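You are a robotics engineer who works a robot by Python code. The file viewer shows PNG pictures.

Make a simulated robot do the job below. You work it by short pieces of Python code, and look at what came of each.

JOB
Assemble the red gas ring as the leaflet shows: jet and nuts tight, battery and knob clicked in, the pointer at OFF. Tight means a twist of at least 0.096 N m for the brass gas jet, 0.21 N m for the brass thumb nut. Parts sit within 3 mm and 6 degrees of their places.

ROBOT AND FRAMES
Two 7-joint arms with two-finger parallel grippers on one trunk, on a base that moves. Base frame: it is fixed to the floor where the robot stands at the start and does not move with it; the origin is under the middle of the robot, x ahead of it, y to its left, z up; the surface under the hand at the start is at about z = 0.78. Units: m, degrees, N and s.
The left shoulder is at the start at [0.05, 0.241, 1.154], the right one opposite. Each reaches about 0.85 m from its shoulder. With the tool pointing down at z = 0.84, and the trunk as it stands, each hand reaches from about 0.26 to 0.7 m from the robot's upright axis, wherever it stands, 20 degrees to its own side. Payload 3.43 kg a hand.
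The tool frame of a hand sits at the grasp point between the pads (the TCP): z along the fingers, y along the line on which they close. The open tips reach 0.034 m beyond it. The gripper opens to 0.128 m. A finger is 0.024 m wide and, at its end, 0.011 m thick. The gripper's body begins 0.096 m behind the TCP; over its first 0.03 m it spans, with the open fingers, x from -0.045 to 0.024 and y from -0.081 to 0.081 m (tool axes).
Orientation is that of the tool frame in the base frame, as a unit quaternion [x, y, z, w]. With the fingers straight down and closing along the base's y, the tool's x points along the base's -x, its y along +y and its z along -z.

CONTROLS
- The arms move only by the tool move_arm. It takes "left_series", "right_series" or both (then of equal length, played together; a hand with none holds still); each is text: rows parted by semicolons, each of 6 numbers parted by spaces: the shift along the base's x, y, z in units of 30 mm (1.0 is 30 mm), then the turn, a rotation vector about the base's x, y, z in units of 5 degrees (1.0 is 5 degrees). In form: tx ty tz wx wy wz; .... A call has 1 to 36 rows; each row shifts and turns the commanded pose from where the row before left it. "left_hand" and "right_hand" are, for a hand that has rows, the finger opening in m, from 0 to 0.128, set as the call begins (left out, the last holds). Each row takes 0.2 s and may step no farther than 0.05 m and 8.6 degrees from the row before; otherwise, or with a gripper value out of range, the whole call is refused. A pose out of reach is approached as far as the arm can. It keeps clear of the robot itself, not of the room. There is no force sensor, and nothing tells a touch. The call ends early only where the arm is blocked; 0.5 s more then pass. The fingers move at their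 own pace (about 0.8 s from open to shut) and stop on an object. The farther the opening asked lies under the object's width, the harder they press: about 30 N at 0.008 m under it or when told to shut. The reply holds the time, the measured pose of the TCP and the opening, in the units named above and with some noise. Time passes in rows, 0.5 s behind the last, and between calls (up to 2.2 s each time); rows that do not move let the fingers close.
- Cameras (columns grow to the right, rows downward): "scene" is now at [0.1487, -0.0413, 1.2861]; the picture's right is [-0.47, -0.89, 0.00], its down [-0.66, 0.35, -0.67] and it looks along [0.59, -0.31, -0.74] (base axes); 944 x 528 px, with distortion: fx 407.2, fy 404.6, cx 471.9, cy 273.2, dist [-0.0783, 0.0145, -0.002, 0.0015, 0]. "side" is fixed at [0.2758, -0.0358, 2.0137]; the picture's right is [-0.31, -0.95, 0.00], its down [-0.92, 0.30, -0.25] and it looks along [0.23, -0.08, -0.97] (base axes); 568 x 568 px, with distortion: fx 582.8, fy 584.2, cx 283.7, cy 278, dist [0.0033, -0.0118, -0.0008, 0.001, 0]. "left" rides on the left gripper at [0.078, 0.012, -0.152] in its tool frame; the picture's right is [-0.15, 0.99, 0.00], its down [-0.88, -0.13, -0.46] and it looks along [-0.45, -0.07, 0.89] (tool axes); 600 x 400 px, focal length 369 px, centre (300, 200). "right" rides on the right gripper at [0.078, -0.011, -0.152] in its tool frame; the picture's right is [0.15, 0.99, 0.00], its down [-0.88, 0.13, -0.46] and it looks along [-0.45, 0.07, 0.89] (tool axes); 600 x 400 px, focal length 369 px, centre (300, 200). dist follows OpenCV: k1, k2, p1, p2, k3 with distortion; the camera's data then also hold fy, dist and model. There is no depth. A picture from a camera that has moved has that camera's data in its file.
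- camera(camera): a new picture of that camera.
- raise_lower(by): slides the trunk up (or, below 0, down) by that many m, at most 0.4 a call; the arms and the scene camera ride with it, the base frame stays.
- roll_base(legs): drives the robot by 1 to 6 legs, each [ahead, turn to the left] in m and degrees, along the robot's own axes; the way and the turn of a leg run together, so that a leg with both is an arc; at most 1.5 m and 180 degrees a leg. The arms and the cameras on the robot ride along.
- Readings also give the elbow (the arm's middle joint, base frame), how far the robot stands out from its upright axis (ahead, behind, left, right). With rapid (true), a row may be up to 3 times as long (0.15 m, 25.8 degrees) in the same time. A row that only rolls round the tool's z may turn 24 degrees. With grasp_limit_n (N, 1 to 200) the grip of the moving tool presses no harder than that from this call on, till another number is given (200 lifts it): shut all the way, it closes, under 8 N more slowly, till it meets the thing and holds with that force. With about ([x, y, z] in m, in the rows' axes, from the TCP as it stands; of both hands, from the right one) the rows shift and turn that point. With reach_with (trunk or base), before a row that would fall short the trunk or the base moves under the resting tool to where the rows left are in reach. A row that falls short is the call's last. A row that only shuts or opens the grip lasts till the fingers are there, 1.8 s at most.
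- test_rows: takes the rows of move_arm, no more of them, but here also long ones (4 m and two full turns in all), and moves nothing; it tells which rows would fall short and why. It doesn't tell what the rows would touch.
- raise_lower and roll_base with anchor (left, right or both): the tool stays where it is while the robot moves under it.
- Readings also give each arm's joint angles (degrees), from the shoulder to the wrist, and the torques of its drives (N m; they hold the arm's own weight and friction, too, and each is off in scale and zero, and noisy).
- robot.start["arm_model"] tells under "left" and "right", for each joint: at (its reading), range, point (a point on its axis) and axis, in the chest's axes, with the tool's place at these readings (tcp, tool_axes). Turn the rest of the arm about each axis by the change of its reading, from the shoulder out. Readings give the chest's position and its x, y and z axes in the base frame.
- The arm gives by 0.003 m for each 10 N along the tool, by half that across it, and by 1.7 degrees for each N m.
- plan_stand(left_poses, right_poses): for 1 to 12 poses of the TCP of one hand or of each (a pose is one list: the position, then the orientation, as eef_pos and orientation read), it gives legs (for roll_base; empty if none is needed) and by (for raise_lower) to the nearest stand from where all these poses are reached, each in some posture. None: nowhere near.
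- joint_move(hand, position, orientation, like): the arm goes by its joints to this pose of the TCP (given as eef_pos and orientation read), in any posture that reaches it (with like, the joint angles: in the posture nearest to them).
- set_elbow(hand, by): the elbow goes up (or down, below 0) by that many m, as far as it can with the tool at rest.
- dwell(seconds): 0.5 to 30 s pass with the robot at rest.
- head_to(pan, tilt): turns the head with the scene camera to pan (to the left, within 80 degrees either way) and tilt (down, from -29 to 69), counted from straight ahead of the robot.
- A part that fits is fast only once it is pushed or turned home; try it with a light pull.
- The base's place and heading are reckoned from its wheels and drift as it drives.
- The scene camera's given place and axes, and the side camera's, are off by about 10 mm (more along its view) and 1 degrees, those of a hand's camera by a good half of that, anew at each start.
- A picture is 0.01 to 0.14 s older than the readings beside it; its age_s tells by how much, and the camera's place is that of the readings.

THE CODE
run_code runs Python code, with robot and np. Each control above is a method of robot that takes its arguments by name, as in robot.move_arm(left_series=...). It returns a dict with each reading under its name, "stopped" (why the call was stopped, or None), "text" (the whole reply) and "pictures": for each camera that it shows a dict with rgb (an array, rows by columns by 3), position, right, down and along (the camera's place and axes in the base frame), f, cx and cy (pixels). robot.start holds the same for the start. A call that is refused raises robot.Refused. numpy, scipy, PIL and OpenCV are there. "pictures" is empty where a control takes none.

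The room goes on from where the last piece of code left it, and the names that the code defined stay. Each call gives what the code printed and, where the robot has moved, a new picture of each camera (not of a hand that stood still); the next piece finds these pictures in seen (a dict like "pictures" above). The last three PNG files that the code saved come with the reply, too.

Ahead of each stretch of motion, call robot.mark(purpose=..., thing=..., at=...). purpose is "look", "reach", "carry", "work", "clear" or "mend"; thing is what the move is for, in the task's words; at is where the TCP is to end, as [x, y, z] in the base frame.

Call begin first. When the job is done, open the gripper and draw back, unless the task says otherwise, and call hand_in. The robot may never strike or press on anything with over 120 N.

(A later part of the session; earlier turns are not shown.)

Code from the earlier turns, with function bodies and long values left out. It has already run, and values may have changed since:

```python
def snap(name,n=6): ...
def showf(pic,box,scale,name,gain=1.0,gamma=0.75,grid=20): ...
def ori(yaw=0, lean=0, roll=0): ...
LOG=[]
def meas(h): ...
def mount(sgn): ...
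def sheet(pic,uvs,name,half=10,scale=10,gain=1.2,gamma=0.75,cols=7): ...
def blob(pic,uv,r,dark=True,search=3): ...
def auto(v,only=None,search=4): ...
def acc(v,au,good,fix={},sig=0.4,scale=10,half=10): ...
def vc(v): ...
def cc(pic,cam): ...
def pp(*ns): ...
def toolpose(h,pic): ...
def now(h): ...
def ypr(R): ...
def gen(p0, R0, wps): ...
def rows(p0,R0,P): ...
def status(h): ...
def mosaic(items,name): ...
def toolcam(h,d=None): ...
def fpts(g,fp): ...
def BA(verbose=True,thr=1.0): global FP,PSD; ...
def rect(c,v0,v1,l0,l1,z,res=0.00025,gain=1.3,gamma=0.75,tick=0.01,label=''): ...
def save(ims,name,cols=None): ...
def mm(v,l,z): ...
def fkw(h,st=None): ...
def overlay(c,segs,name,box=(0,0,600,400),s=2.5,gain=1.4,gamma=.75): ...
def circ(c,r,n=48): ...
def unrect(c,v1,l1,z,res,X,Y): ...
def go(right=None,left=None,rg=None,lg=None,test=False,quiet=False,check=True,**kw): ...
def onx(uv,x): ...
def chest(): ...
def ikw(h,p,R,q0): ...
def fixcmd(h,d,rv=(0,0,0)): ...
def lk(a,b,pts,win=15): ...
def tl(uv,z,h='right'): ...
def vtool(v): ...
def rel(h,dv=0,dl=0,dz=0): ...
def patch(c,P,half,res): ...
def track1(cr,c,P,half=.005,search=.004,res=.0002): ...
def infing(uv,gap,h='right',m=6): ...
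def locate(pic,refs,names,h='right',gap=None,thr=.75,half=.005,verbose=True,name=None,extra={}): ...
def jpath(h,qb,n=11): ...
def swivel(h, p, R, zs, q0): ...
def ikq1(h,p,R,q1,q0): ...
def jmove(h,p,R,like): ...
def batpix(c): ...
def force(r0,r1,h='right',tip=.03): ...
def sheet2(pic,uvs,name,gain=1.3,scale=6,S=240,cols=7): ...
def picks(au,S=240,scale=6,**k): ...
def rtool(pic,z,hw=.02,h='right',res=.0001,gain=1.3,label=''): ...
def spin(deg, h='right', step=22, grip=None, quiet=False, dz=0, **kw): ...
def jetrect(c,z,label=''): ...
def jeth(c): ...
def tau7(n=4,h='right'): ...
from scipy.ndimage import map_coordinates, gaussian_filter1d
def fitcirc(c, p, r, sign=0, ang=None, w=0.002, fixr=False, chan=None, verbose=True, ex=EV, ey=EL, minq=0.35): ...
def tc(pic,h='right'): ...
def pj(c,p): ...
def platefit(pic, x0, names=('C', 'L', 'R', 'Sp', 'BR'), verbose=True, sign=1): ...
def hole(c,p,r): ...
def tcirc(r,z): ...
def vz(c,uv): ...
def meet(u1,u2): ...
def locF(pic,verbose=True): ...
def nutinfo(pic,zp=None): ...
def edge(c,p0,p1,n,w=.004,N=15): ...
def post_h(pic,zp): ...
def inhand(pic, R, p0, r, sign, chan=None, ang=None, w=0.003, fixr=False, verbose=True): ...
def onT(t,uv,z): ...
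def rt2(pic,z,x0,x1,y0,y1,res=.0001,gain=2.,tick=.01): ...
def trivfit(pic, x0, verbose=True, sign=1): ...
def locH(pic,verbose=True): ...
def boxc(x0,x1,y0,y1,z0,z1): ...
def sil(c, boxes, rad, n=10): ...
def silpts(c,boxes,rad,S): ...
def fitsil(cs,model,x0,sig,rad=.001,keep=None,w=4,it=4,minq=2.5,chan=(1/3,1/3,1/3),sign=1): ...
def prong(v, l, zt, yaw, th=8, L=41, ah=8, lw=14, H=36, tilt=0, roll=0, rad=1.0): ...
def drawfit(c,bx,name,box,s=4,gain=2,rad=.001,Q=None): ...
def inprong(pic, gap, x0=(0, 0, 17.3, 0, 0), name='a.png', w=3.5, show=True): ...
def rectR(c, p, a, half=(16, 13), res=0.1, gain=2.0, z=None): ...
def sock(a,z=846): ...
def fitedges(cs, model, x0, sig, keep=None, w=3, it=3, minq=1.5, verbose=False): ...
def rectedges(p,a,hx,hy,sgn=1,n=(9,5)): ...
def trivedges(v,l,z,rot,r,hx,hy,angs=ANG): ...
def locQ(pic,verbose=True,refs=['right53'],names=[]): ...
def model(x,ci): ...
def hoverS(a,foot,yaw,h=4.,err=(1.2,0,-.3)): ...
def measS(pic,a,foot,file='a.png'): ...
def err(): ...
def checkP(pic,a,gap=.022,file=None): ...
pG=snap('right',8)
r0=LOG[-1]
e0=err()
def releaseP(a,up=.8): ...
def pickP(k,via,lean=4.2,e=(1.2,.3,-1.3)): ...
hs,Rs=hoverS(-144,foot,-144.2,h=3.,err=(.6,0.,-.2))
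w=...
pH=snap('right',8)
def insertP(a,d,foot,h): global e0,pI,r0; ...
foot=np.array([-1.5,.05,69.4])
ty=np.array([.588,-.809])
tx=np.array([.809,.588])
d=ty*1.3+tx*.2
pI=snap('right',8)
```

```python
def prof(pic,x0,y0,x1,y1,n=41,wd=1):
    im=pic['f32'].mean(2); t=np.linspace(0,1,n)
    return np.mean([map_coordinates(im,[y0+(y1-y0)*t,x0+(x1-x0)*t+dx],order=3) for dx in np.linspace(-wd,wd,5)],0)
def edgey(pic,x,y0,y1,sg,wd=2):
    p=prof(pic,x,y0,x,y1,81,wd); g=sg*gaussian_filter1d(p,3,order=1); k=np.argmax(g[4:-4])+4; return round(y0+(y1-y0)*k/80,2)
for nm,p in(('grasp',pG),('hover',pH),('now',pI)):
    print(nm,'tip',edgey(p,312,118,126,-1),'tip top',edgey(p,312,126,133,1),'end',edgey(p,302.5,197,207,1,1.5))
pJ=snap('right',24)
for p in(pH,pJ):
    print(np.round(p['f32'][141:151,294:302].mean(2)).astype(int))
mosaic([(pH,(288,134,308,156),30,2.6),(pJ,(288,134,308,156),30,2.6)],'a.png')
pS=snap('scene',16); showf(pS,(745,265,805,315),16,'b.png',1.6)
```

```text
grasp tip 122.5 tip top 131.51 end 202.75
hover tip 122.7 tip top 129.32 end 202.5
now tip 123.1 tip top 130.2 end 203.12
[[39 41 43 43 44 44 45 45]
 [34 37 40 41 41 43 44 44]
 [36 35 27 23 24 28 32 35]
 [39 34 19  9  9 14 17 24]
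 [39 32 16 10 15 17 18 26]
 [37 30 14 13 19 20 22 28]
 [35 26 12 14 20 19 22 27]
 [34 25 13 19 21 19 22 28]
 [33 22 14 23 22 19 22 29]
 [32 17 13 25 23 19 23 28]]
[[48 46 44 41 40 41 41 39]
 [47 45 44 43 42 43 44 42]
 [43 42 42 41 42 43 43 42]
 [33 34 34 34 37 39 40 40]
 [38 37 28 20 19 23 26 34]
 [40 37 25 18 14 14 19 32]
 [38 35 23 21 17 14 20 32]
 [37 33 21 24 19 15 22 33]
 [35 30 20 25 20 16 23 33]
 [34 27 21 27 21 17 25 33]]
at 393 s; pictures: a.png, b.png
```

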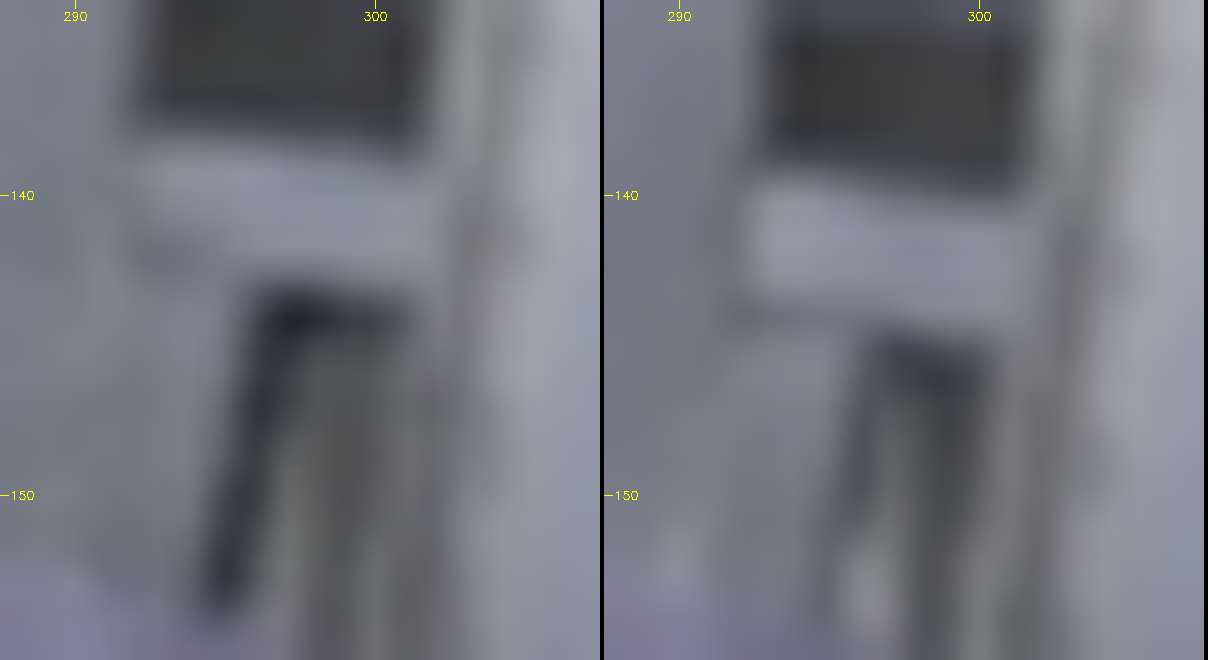

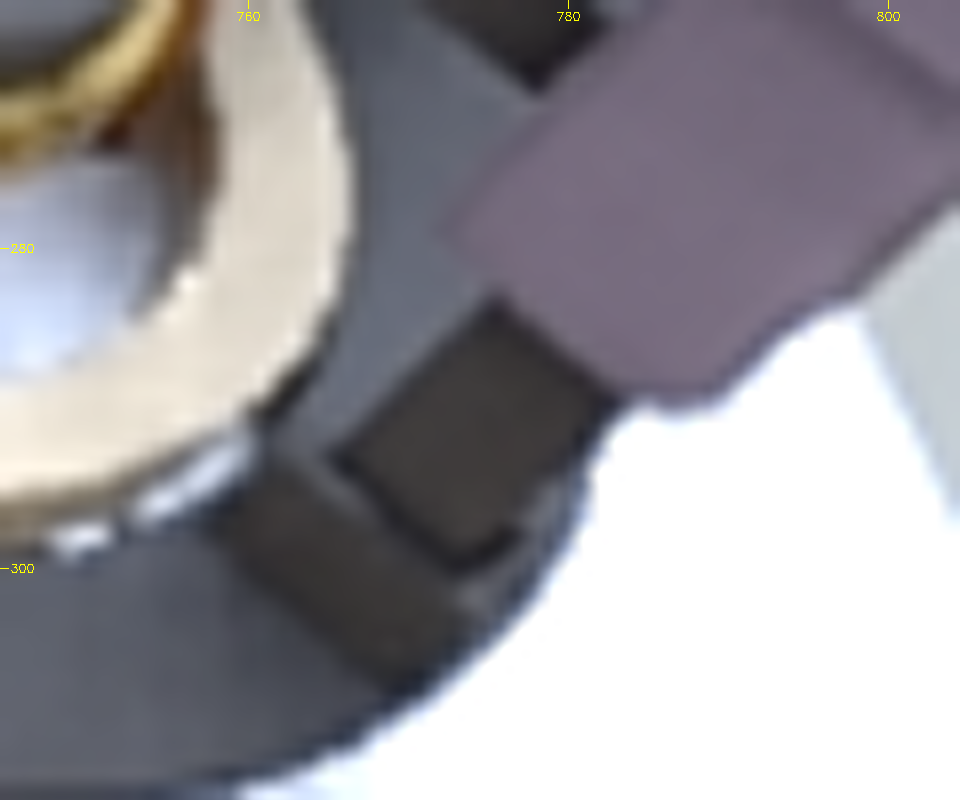

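```python
go(right=[(rel('right',0,0,-3),None,.001)],quiet=True)
print('F',force(r0,LOG[-1]),err()-e0)
pI=snap('right',12); dS=measS(pI,-144,foot)
```

```text
F [-1.   1.6  8.8] [-0.3 -0.5  3.7]
trivet [ 621.64 -270.45  849.43   -0.03] 0.08 28 socket in tool [-1.29  0.41 67.46] yaw off 0.08 socket-foot [ 0.38 -0.17  1.94]
at 394 s; pictures: scene, side, a.png
```

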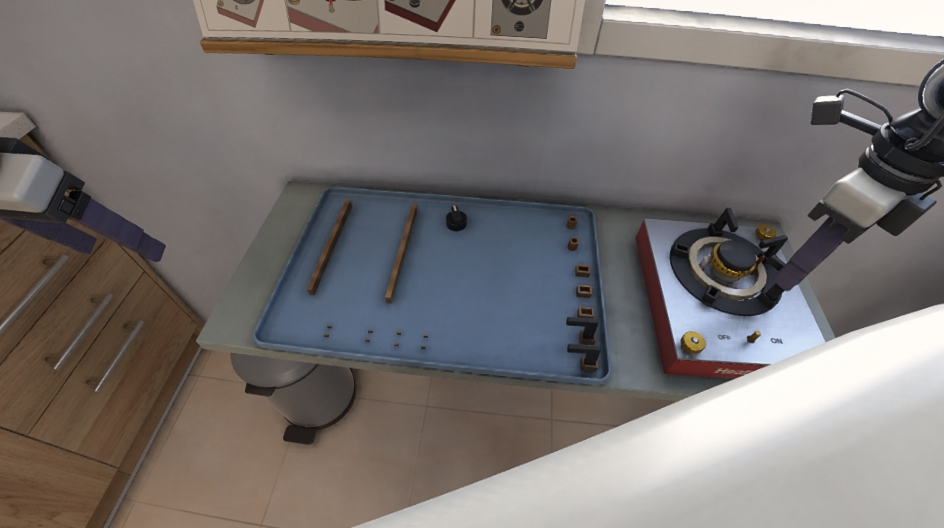

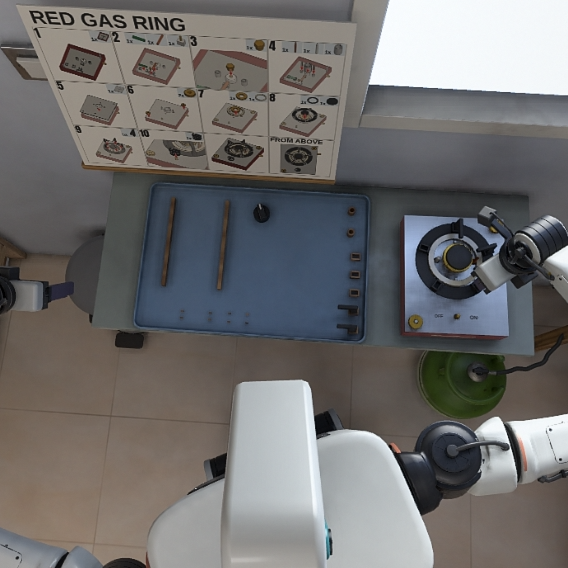

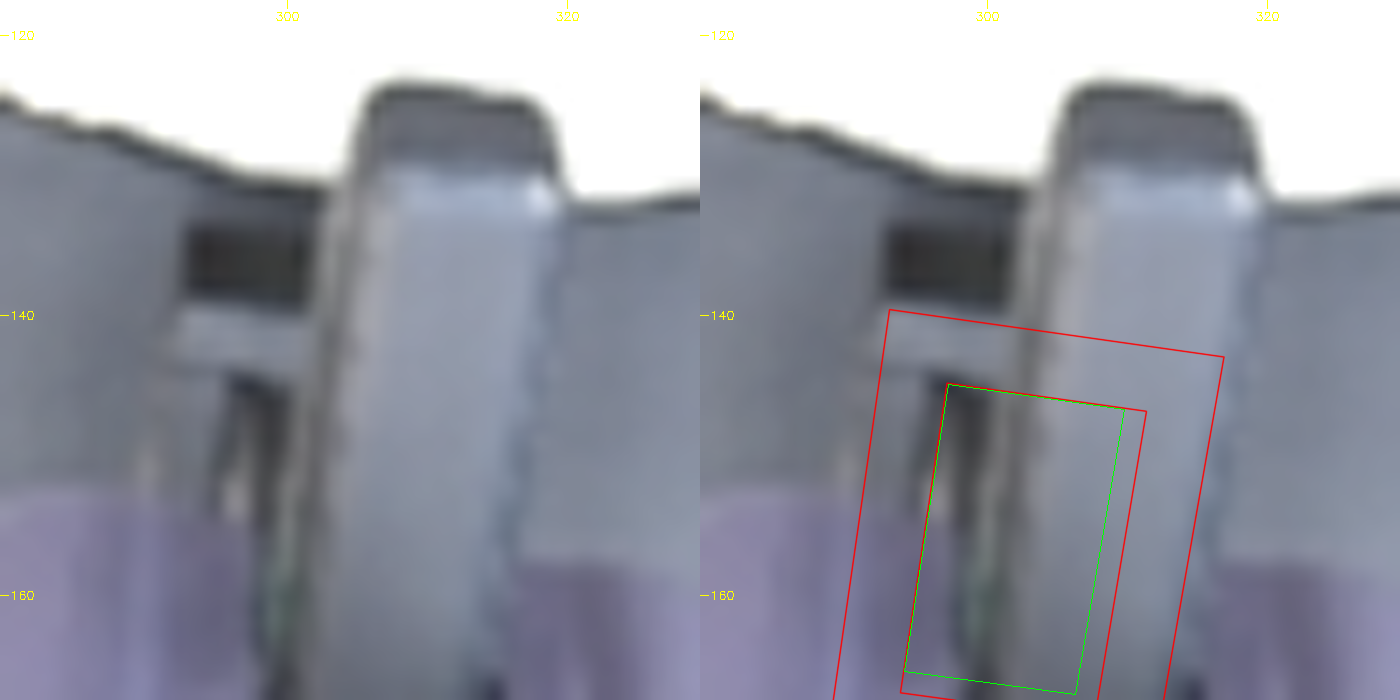

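```python
d=tx*1.4-ty*.2
go(right=[(rel('right',0,0,2.2),None,.003),(rel('right',d[0],d[1],2.0),None,.0003)],quiet=True)
print('F',force(r0,LOG[-1]),err()-e0)
pI=snap('right',12); dS=measS(pI,-144,foot)
print(np.round(pI['f32'][141:151,294:302].mean(2)).astype(int))
```

```text
F [-1.2 -1.3  4.1] [-2.1 -0.4  1.5]
trivet [ 620.48 -269.58  849.52   -0.01] 0.1 28 socket in tool [-1.26  0.17 67.24] yaw off 0.19 socket-foot [0.28 0.06 2.16]
[[45 45 44 41 40 39 40 39]
 [44 45 44 43 41 41 42 42]
 [40 42 41 41 41 41 41 42]
 [31 31 31 32 36 38 38 39]
 [37 32 22 19 20 23 25 32]
 [37 28 18 16 14 14 19 30]
 [34 23 16 20 17 14 20 30]
 [31 19 14 23 18 15 21 31]
 [30 14 14 25 20 16 22 31]
 [27 14 20 28 20 17 24 32]]
at 395 s; pictures: scene, side, a.png
```

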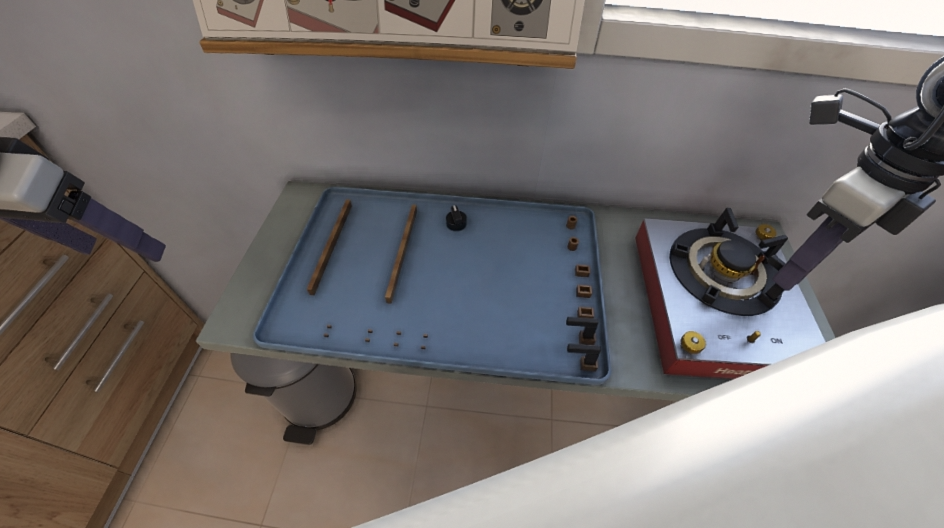

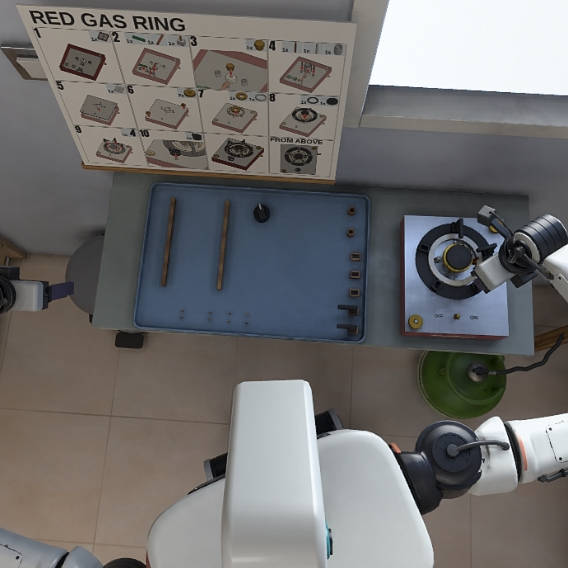

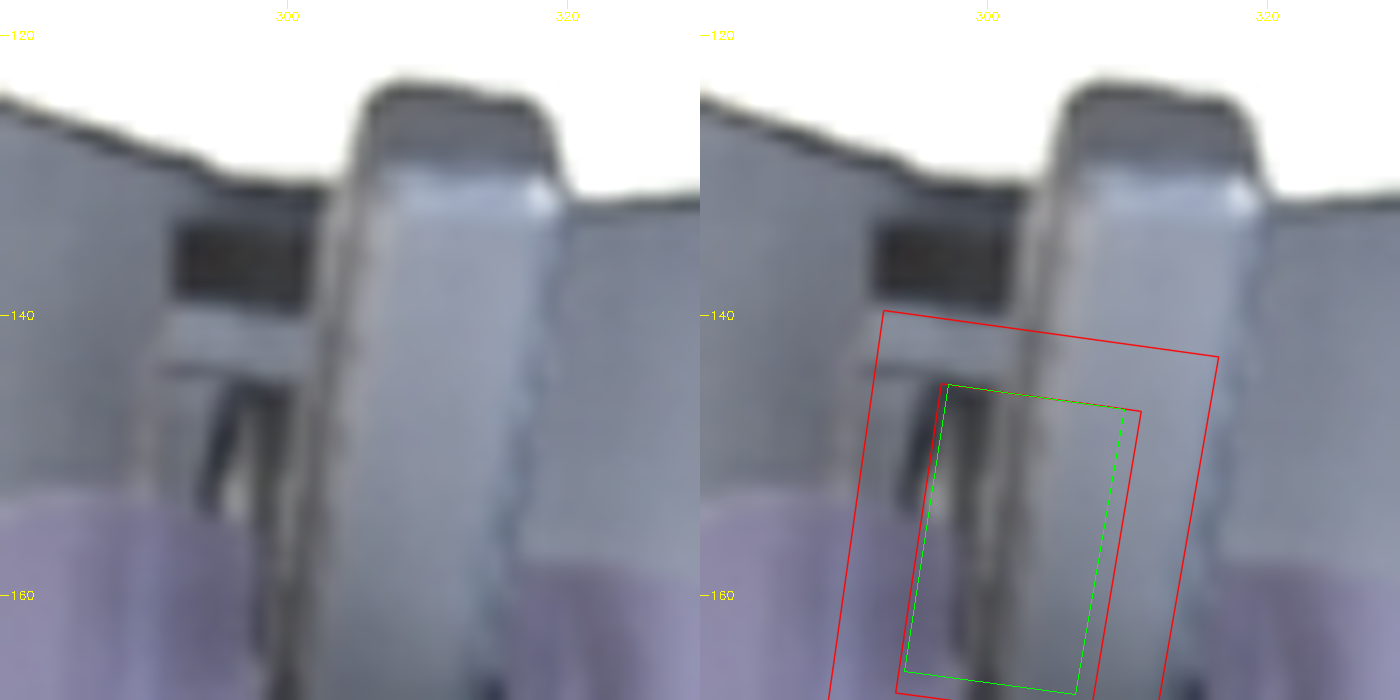

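```python
d=tx*.3-ty*.6
go(right=[(rel('right',d[0],d[1],1.0),None,.0003)],quiet=True)
print('F',force(r0,LOG[-1]),err()-e0)
pI=snap('right',12); dS=measS(pI,-144,foot)
print(np.round(pI['f32'][141:151,294:302].mean(2)).astype(int))
```

```text
F [-0.6 -0.9  1.1] [-1.2 -0.6  1.7]
trivet [ 620.78 -269.36  850.5    -0.02] 0.09 28 socket in tool [-1.69  0.09 67.4 ] yaw off 0.16 socket-foot [-0.11 -0.13  2.  ]
[[43 41 40 38 37 37 31 30]
 [44 42 42 42 41 41 39 38]
 [41 41 42 41 42 41 41 41]
 [37 38 38 38 39 38 38 39]
 [37 33 25 22 23 24 26 34]
 [38 27 15 16 16 14 20 34]
 [38 24 13 19 17 14 21 33]
 [35 23 15 23 19 15 23 34]
 [32 17 14 25 19 16 23 35]
 [30 15 17 27 20 16 25 34]]
at 396 s; pictures: scene, side, a.png
```

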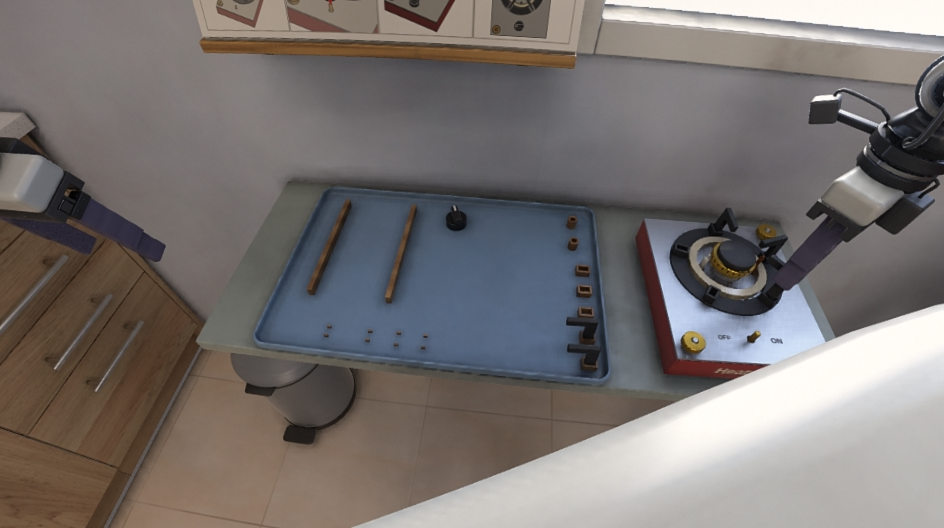

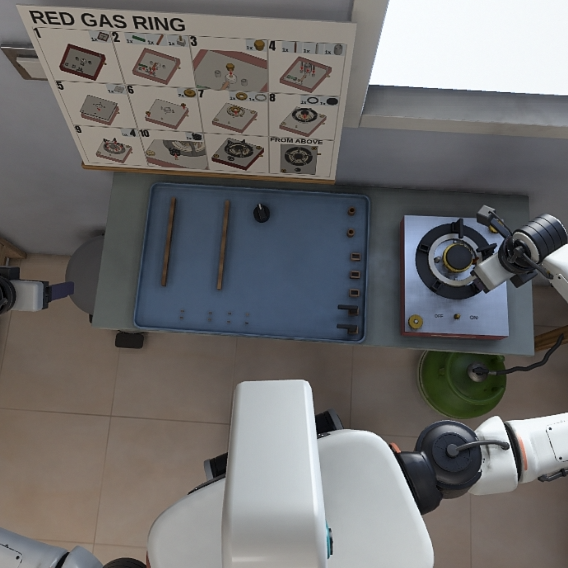

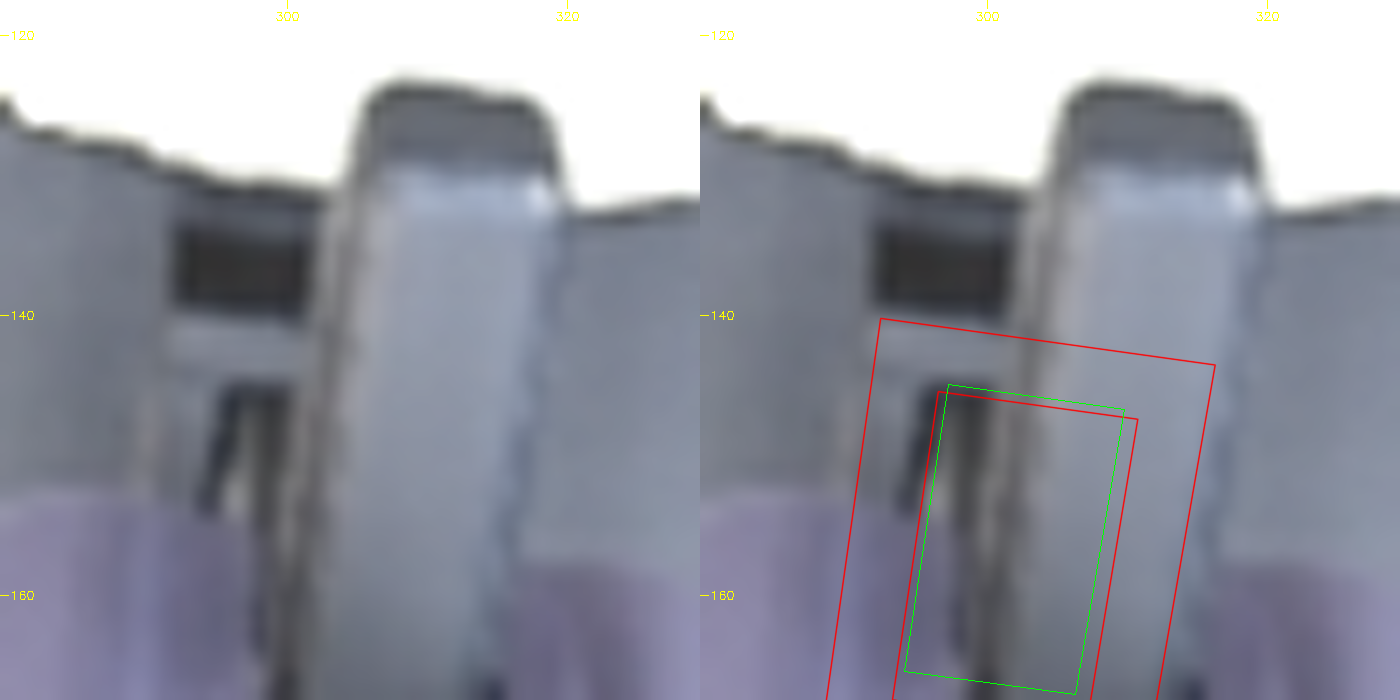

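```python
d=tx*.3-ty*1.0
go(right=[(rel('right',d[0],d[1],-.3),None,.0003),(rel('right',d[0],d[1],-2.0),None,.0006)],quiet=True)
print('F',force(r0,LOG[-1]),err()-e0)
pI=snap('right',12); dS=measS(pI,-144,foot)
print(np.round(pI['f32'][141:151,294:302].mean(2)).astype(int))
```

```text
F [-0.1 -0.8  6.8] [-1.7 -1.8  3.7]
trivet [ 619.96 -270.71  850.15    0.01] 0.1 28 socket in tool [-2.68  0.83 67.76] yaw off 0.29 socket-foot [-0.49 -1.31  1.65]
[[21 19 19 18 17 16 15 22]
 [33 29 26 25 22 20 18 24]
 [40 39 36 34 31 29 26 29]
 [39 39 38 35 32 30 28 32]
 [36 36 36 33 26 21 23 32]
 [29 31 32 29 19 15 21 33]
 [34 34 31 28 19 15 21 33]
 [36 35 30 28 19 15 22 33]
 [34 33 27 28 20 15 23 34]
 [33 31 27 29 21 17 25 34]]
at 398 s; pictures: scene, side, a.png
```

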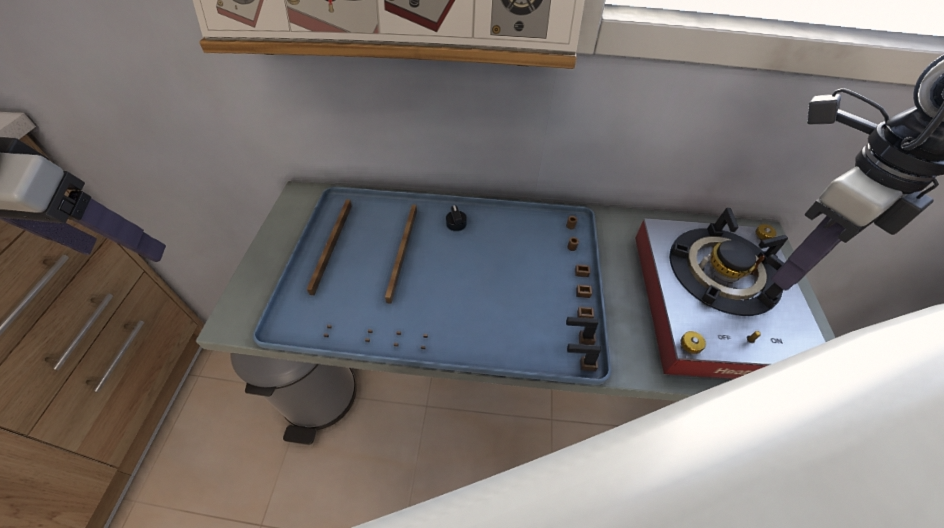

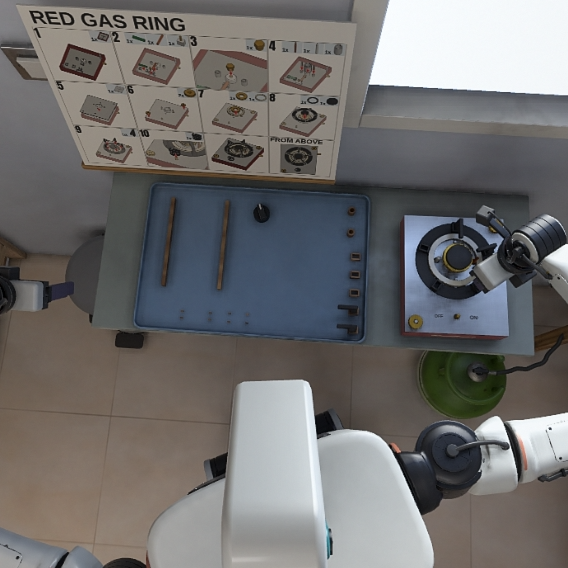

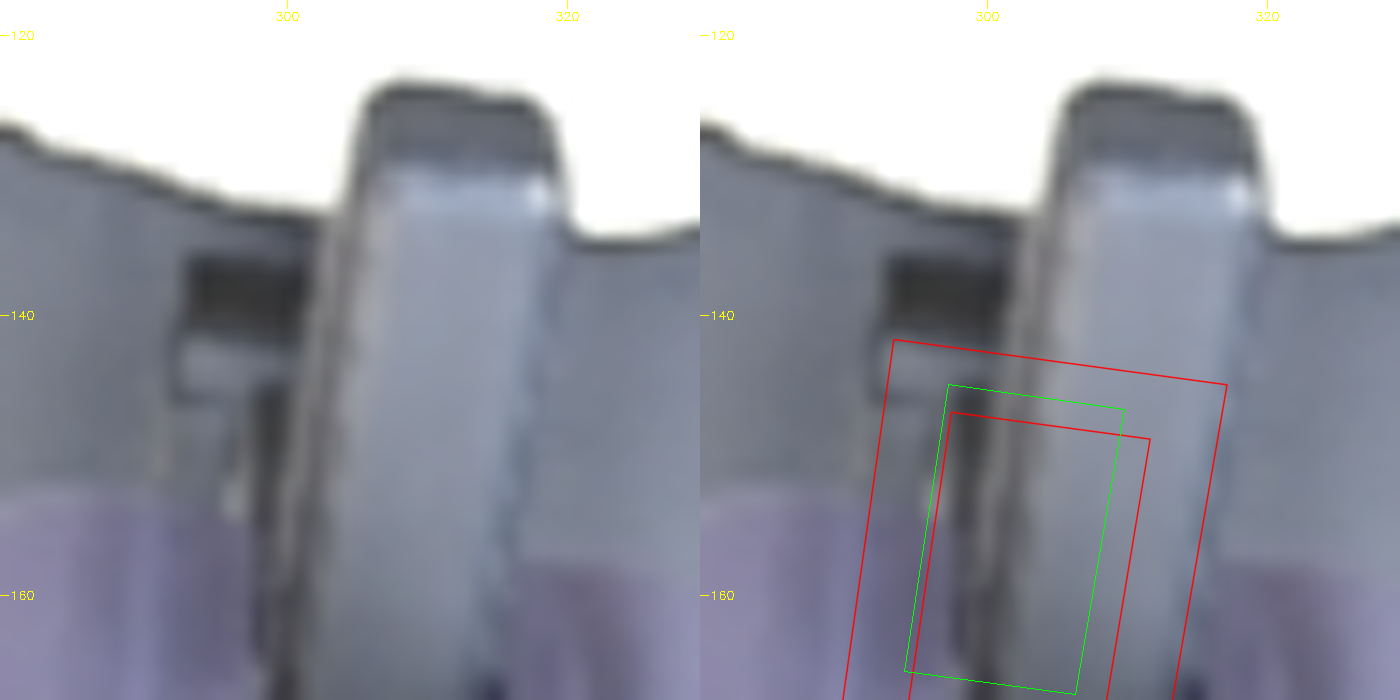

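```python
d1=-tx*1.2+ty*.6; d=-tx*3.4+ty*.6
go(right=[(rel('right',d1[0],d1[1],2.0),None,.0015),(rel('right',d[0],d[1],1.8),None,.00035)],quiet=True)
print('F',force(r0,LOG[-1]),err()-e0)
pI=snap('right',12); dS=measS(pI,-144,foot)
print(np.round(pI['f32'][141:151,294:302].mean(2)).astype(int))
```

```text
F [ 0.7  0.5 -0.1] [-0.1 -1.7 -0.5]
trivet [ 621.02 -270.9   849.75   -0.  ] 0.09 28 socket in tool [ 0.01  0.51 65.72] yaw off 0.13 socket-foot [1.51 0.51 3.67]
[[41 43 45 46 46 46 47 46]
 [37 39 41 43 44 45 46 45]
 [36 35 29 24 29 33 36 40]
 [39 38 25  9  9 14 17 27]
 [39 39 24  9  8 10 13 25]
 [37 36 22 14 14 14 18 29]
 [36 33 18 16 16 14 19 30]
 [35 31 16 17 17 15 20 31]
 [34 28 16 20 18 16 22 31]
 [33 26 18 24 20 18 24 30]]
at 400 s; pictures: scene, side, a.png
```

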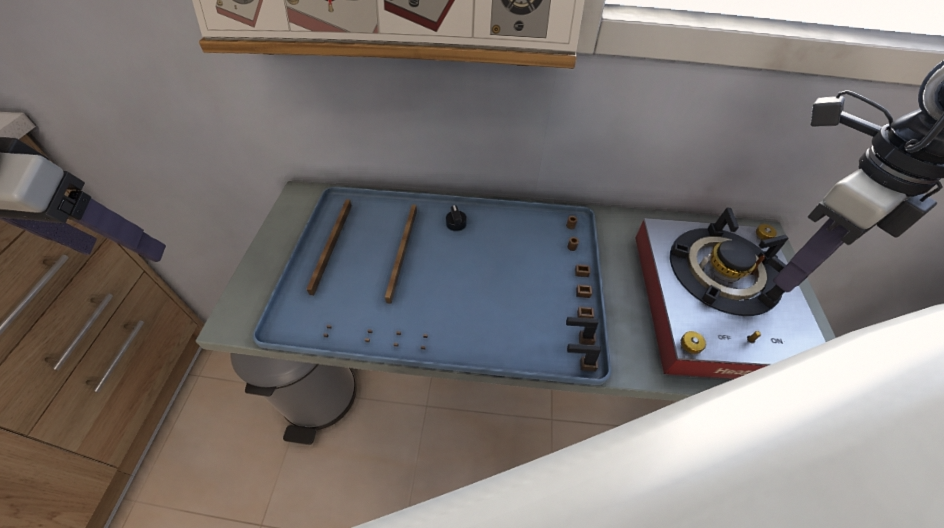

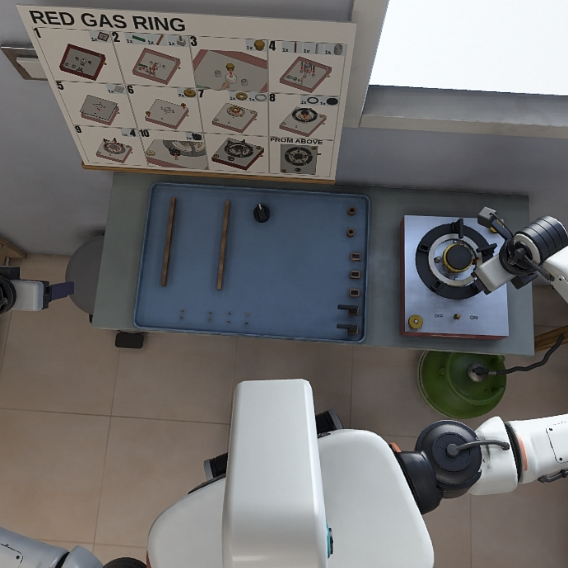

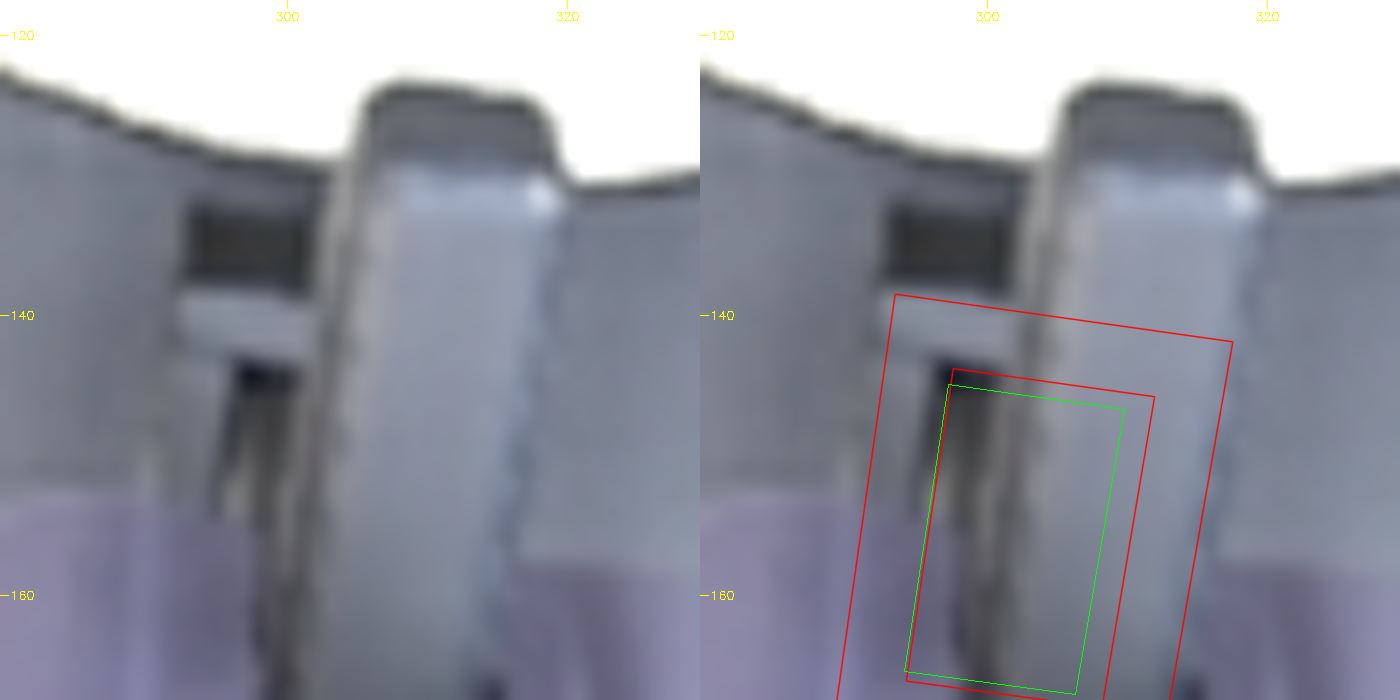

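```python
d=tx*1.1
robot.mark(purpose='carry',thing='prong',at=rel('right',d[0],d[1],-11.5).tolist())
go(right=[(rel('right',d[0],d[1],-11.5),None,.003)])
print('F',force(r0,LOG[-1]),err()-e0)
pI=snap('right',12); dS=measS(pI,-144,foot)
```

```text
right TCP [ 564.4 -310.6  905.3] ypr [-144.2    0.5   -0.1] err [ 0.2 -0.7  1.1] [-0.16  0.45  0.01] read-cam [-1.2  1.3 -0.3] gap 0.0074 
   q [72.0, 105.7, -79.1, 114.9, -88.2, 82.5, -1.6] tau [3.62, 3.19, 6.99, 0.11, 0.05, 0.0, 0.1] t 400.9
F [ 0.5 -0.2 -2. ] [-1.  -1.3  0.8]
trivet [ 620.37 -270.68  851.42   -0.02] 0.1 28 socket in tool [-0.84  0.71 53.89] yaw off 0.17 socket-foot [ 1.05 -0.1  15.5 ]
at 401 s; pictures: scene, right, side, a.png
```

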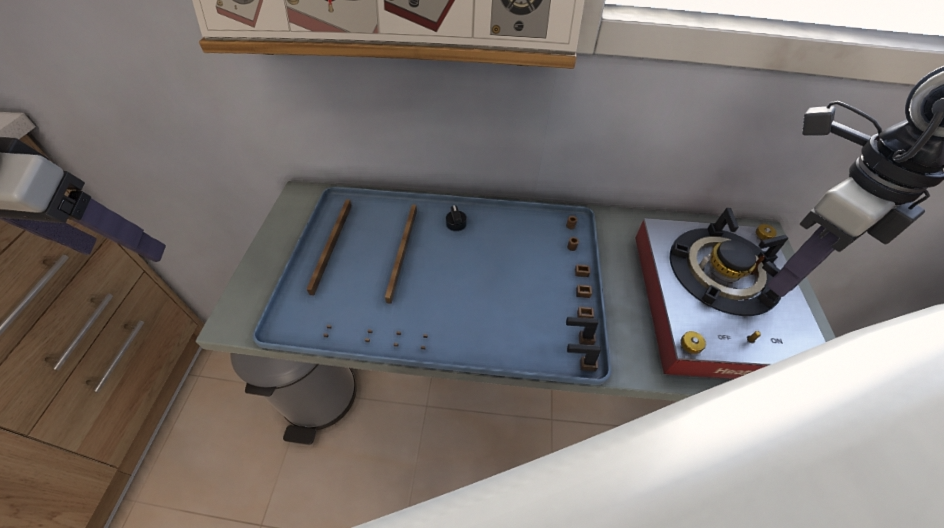

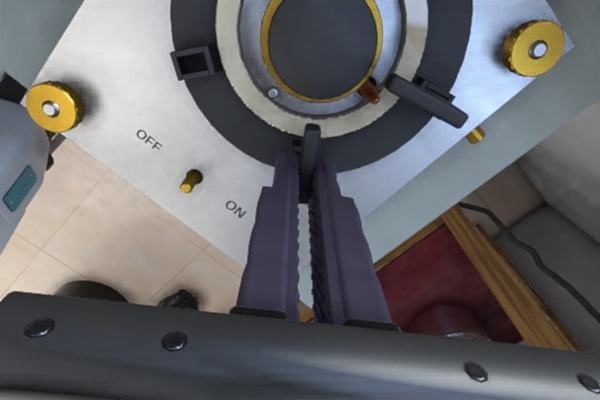

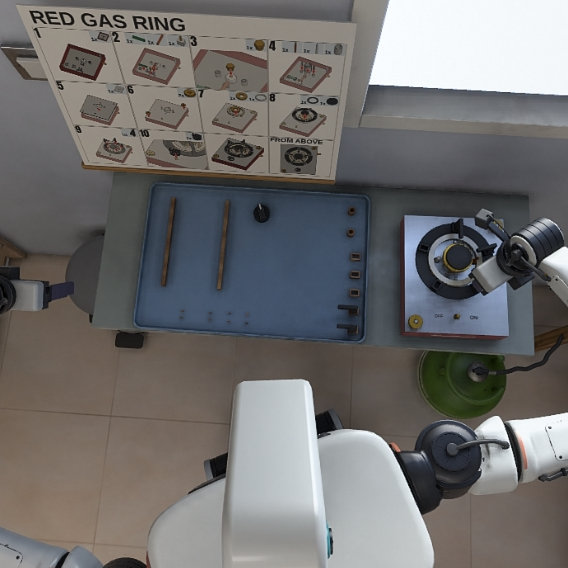

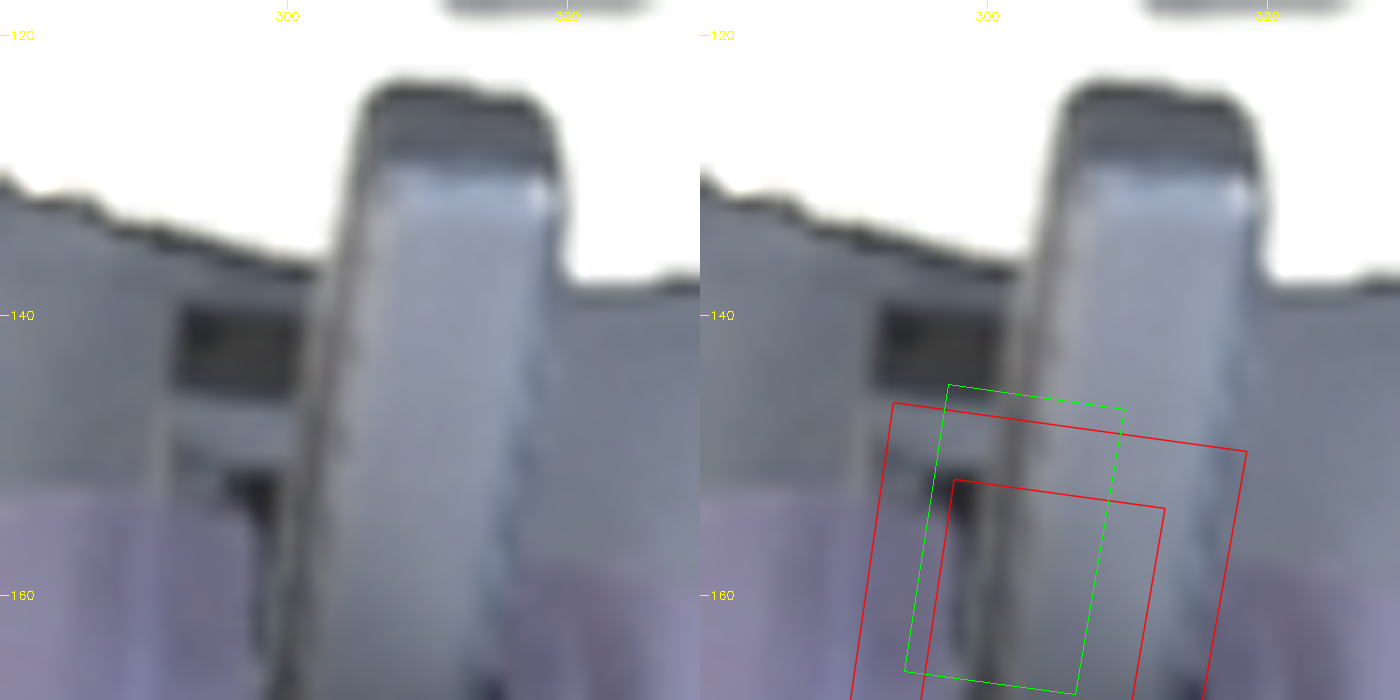

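```python
go(right=[(rel('right',0,0,-1.6),None,.001)],quiet=True); print('F',force(r0,LOG[-1]),err()-e0)
releaseP(-144,up=.4)
xh=pickP(4,[(mm(535,-170,932),ori(-112,2),.045)],lean=3.0,e=(.8,.3,-.8))
```

```text
F [-1.  -0.2  5.5] [-1.  -1.2  2.3]
trivet [ 620.46 -270.15  848.69    0.02] prong tilt,side,yaw,dz [ 4.08 -0.58 -0.15 -0.03] 0.19
right TCP [513.2 -59.9 850. ] ypr [-90.8   3.   -0.1] err [ 0.8  1.1 -1.4] [0.04 0.07 0.02] read-cam [-1.  -1.2  1.2] gap 0.0075 
   q [69.3, 64.5, -82.2, 127.4, -103.7, 89.8, -1.8] tau [9.68, 2.13, 5.98, 1.24, -0.02, 0.13, 0.05] t 408.1
in hand [-1.56  0.53 17.17  0.45  0.22] 0.1
at 408 s; pictures: scene, right, side, b.png, a.png
```

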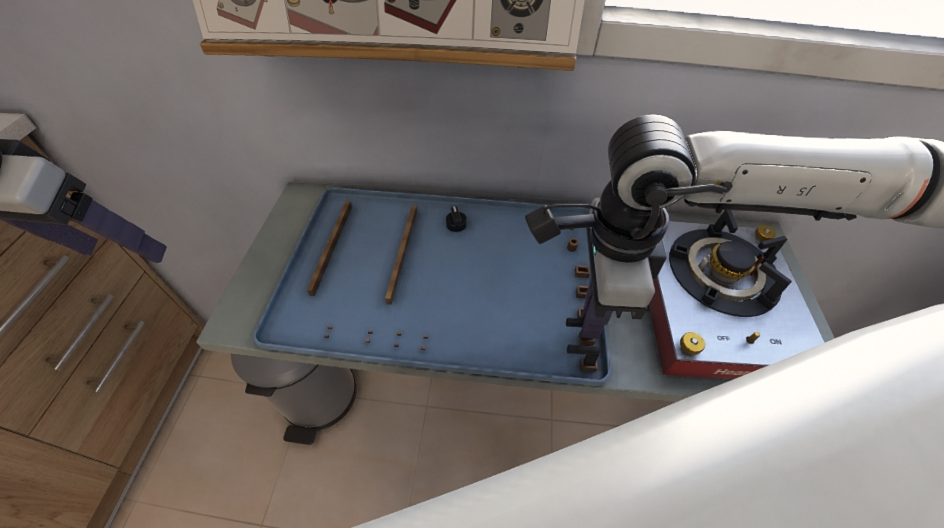

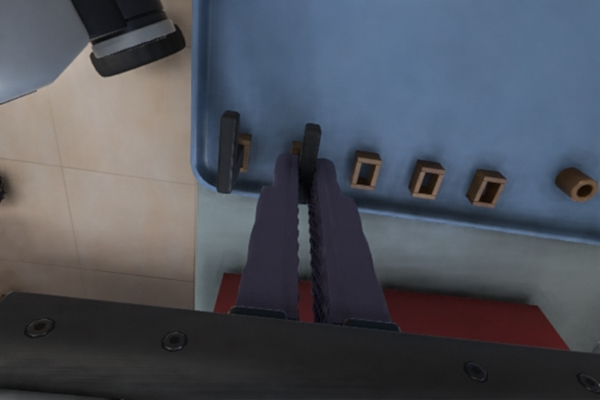

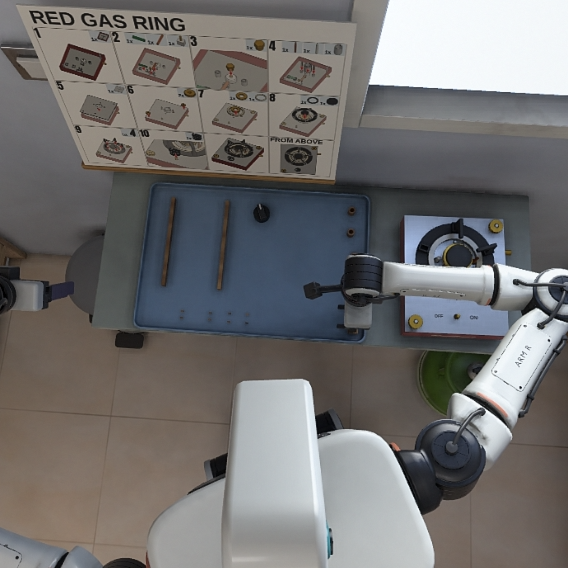

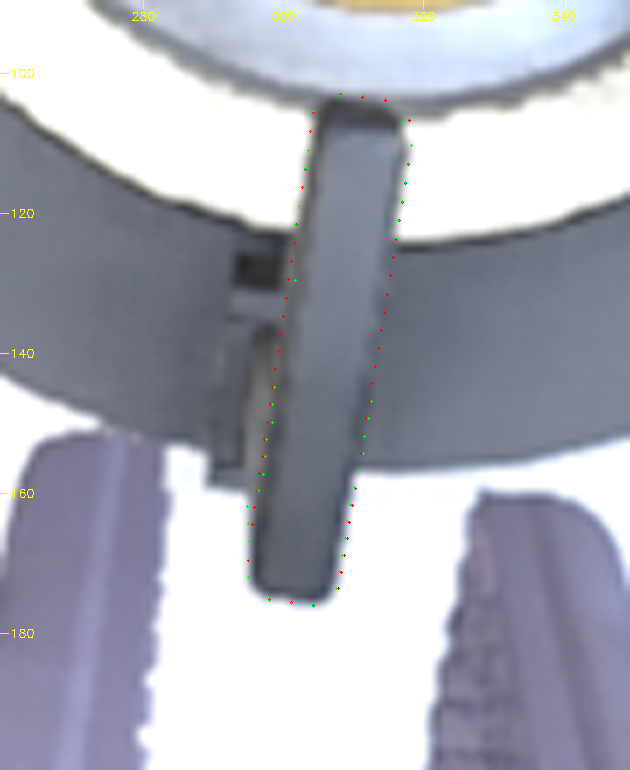

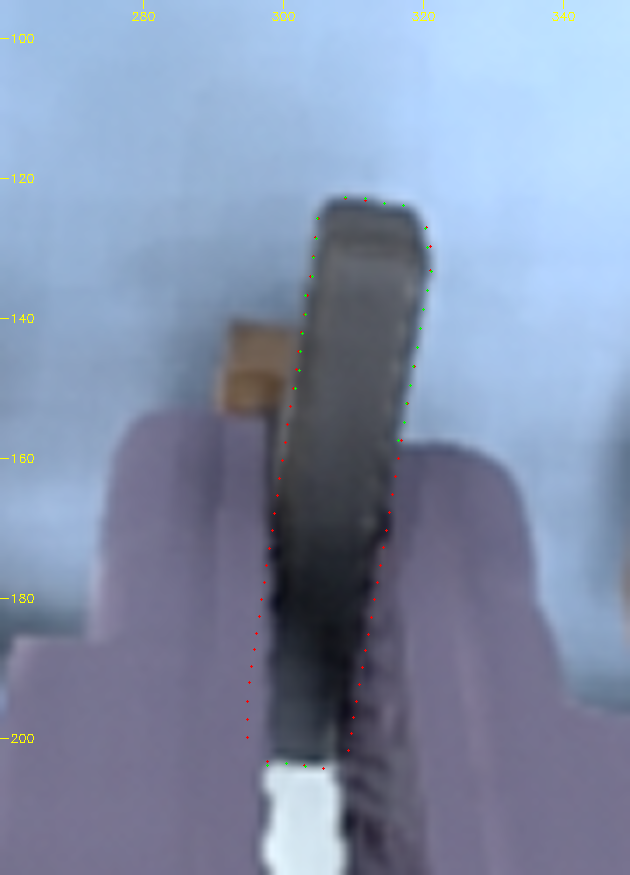

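```python
foot=np.array([-1.3,.05,68.3])
hs,Rs=hoverS(72,foot,-288.2,h=3.5,err=(.8,0.,-.2))
robot.mark(purpose='carry',thing='prong',at=(hs-mm(0,0,15.5)).tolist())
w=[(rel('right',0,.8,16),None,.008),(mm(530,-85,905),ori(-124,1.5),.035,8.4),(mm(575,-135,935),ori(-191,0),.04,8.4),(mm(625,-188,938),ori(-258,0),.04,8.4),(hs+mm(0,0,11),ori(-288.2,0),.035,8.4),(hs,Rs,.006)]
go(right=w)
pH=snap('right',16); dS=measS(pH,72,foot)
print(np.round(pH['f32'][139:151,293:302].mean(2)).astype(int))
```

```text
right TCP [ 642.7 -205.8  919.8] ypr [71.7  0.1 -0.2] err [ 1.6 -0.9 -0.6] [-0.01 -0.23 -0.14] read-cam [-3.3 -0.6  0.7] gap 0.0074 
   q [72.2, 81.8, -71.2, 104.3, -92.3, 91.6, 155.1] tau [8.66, 3.06, 7.43, 0.85, -0.1, 0.01, 0.06] t 414.3
trivet [ 621.6  -270.22  847.58   -0.02] 0.1 28 socket in tool [-2.16  0.45 72.26] yaw off 0.32 socket-foot [-0.09  0.94 -3.96]
[[30 39 37 31 28 26 25 23 23]
 [32 45 46 43 42 40 39 38 37]
 [33 45 46 45 44 43 44 43 43]
 [31 41 42 42 42 43 43 43 45]
 [27 31 34 35 36 37 39 39 43]
 [33 39 40 39 33 25 23 25 34]
 [37 42 42 40 33 21 16 18 30]
 [37 39 39 37 29 20 16 19 32]
 [38 38 38 35 25 17 16 22 36]
 [37 38 38 34 27 18 16 23 36]
 [38 39 38 34 29 20 16 25 37]
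 [38 39 37 33 30 20 17 27 39]]
at 414 s; pictures: scene, right, side, a.png
```

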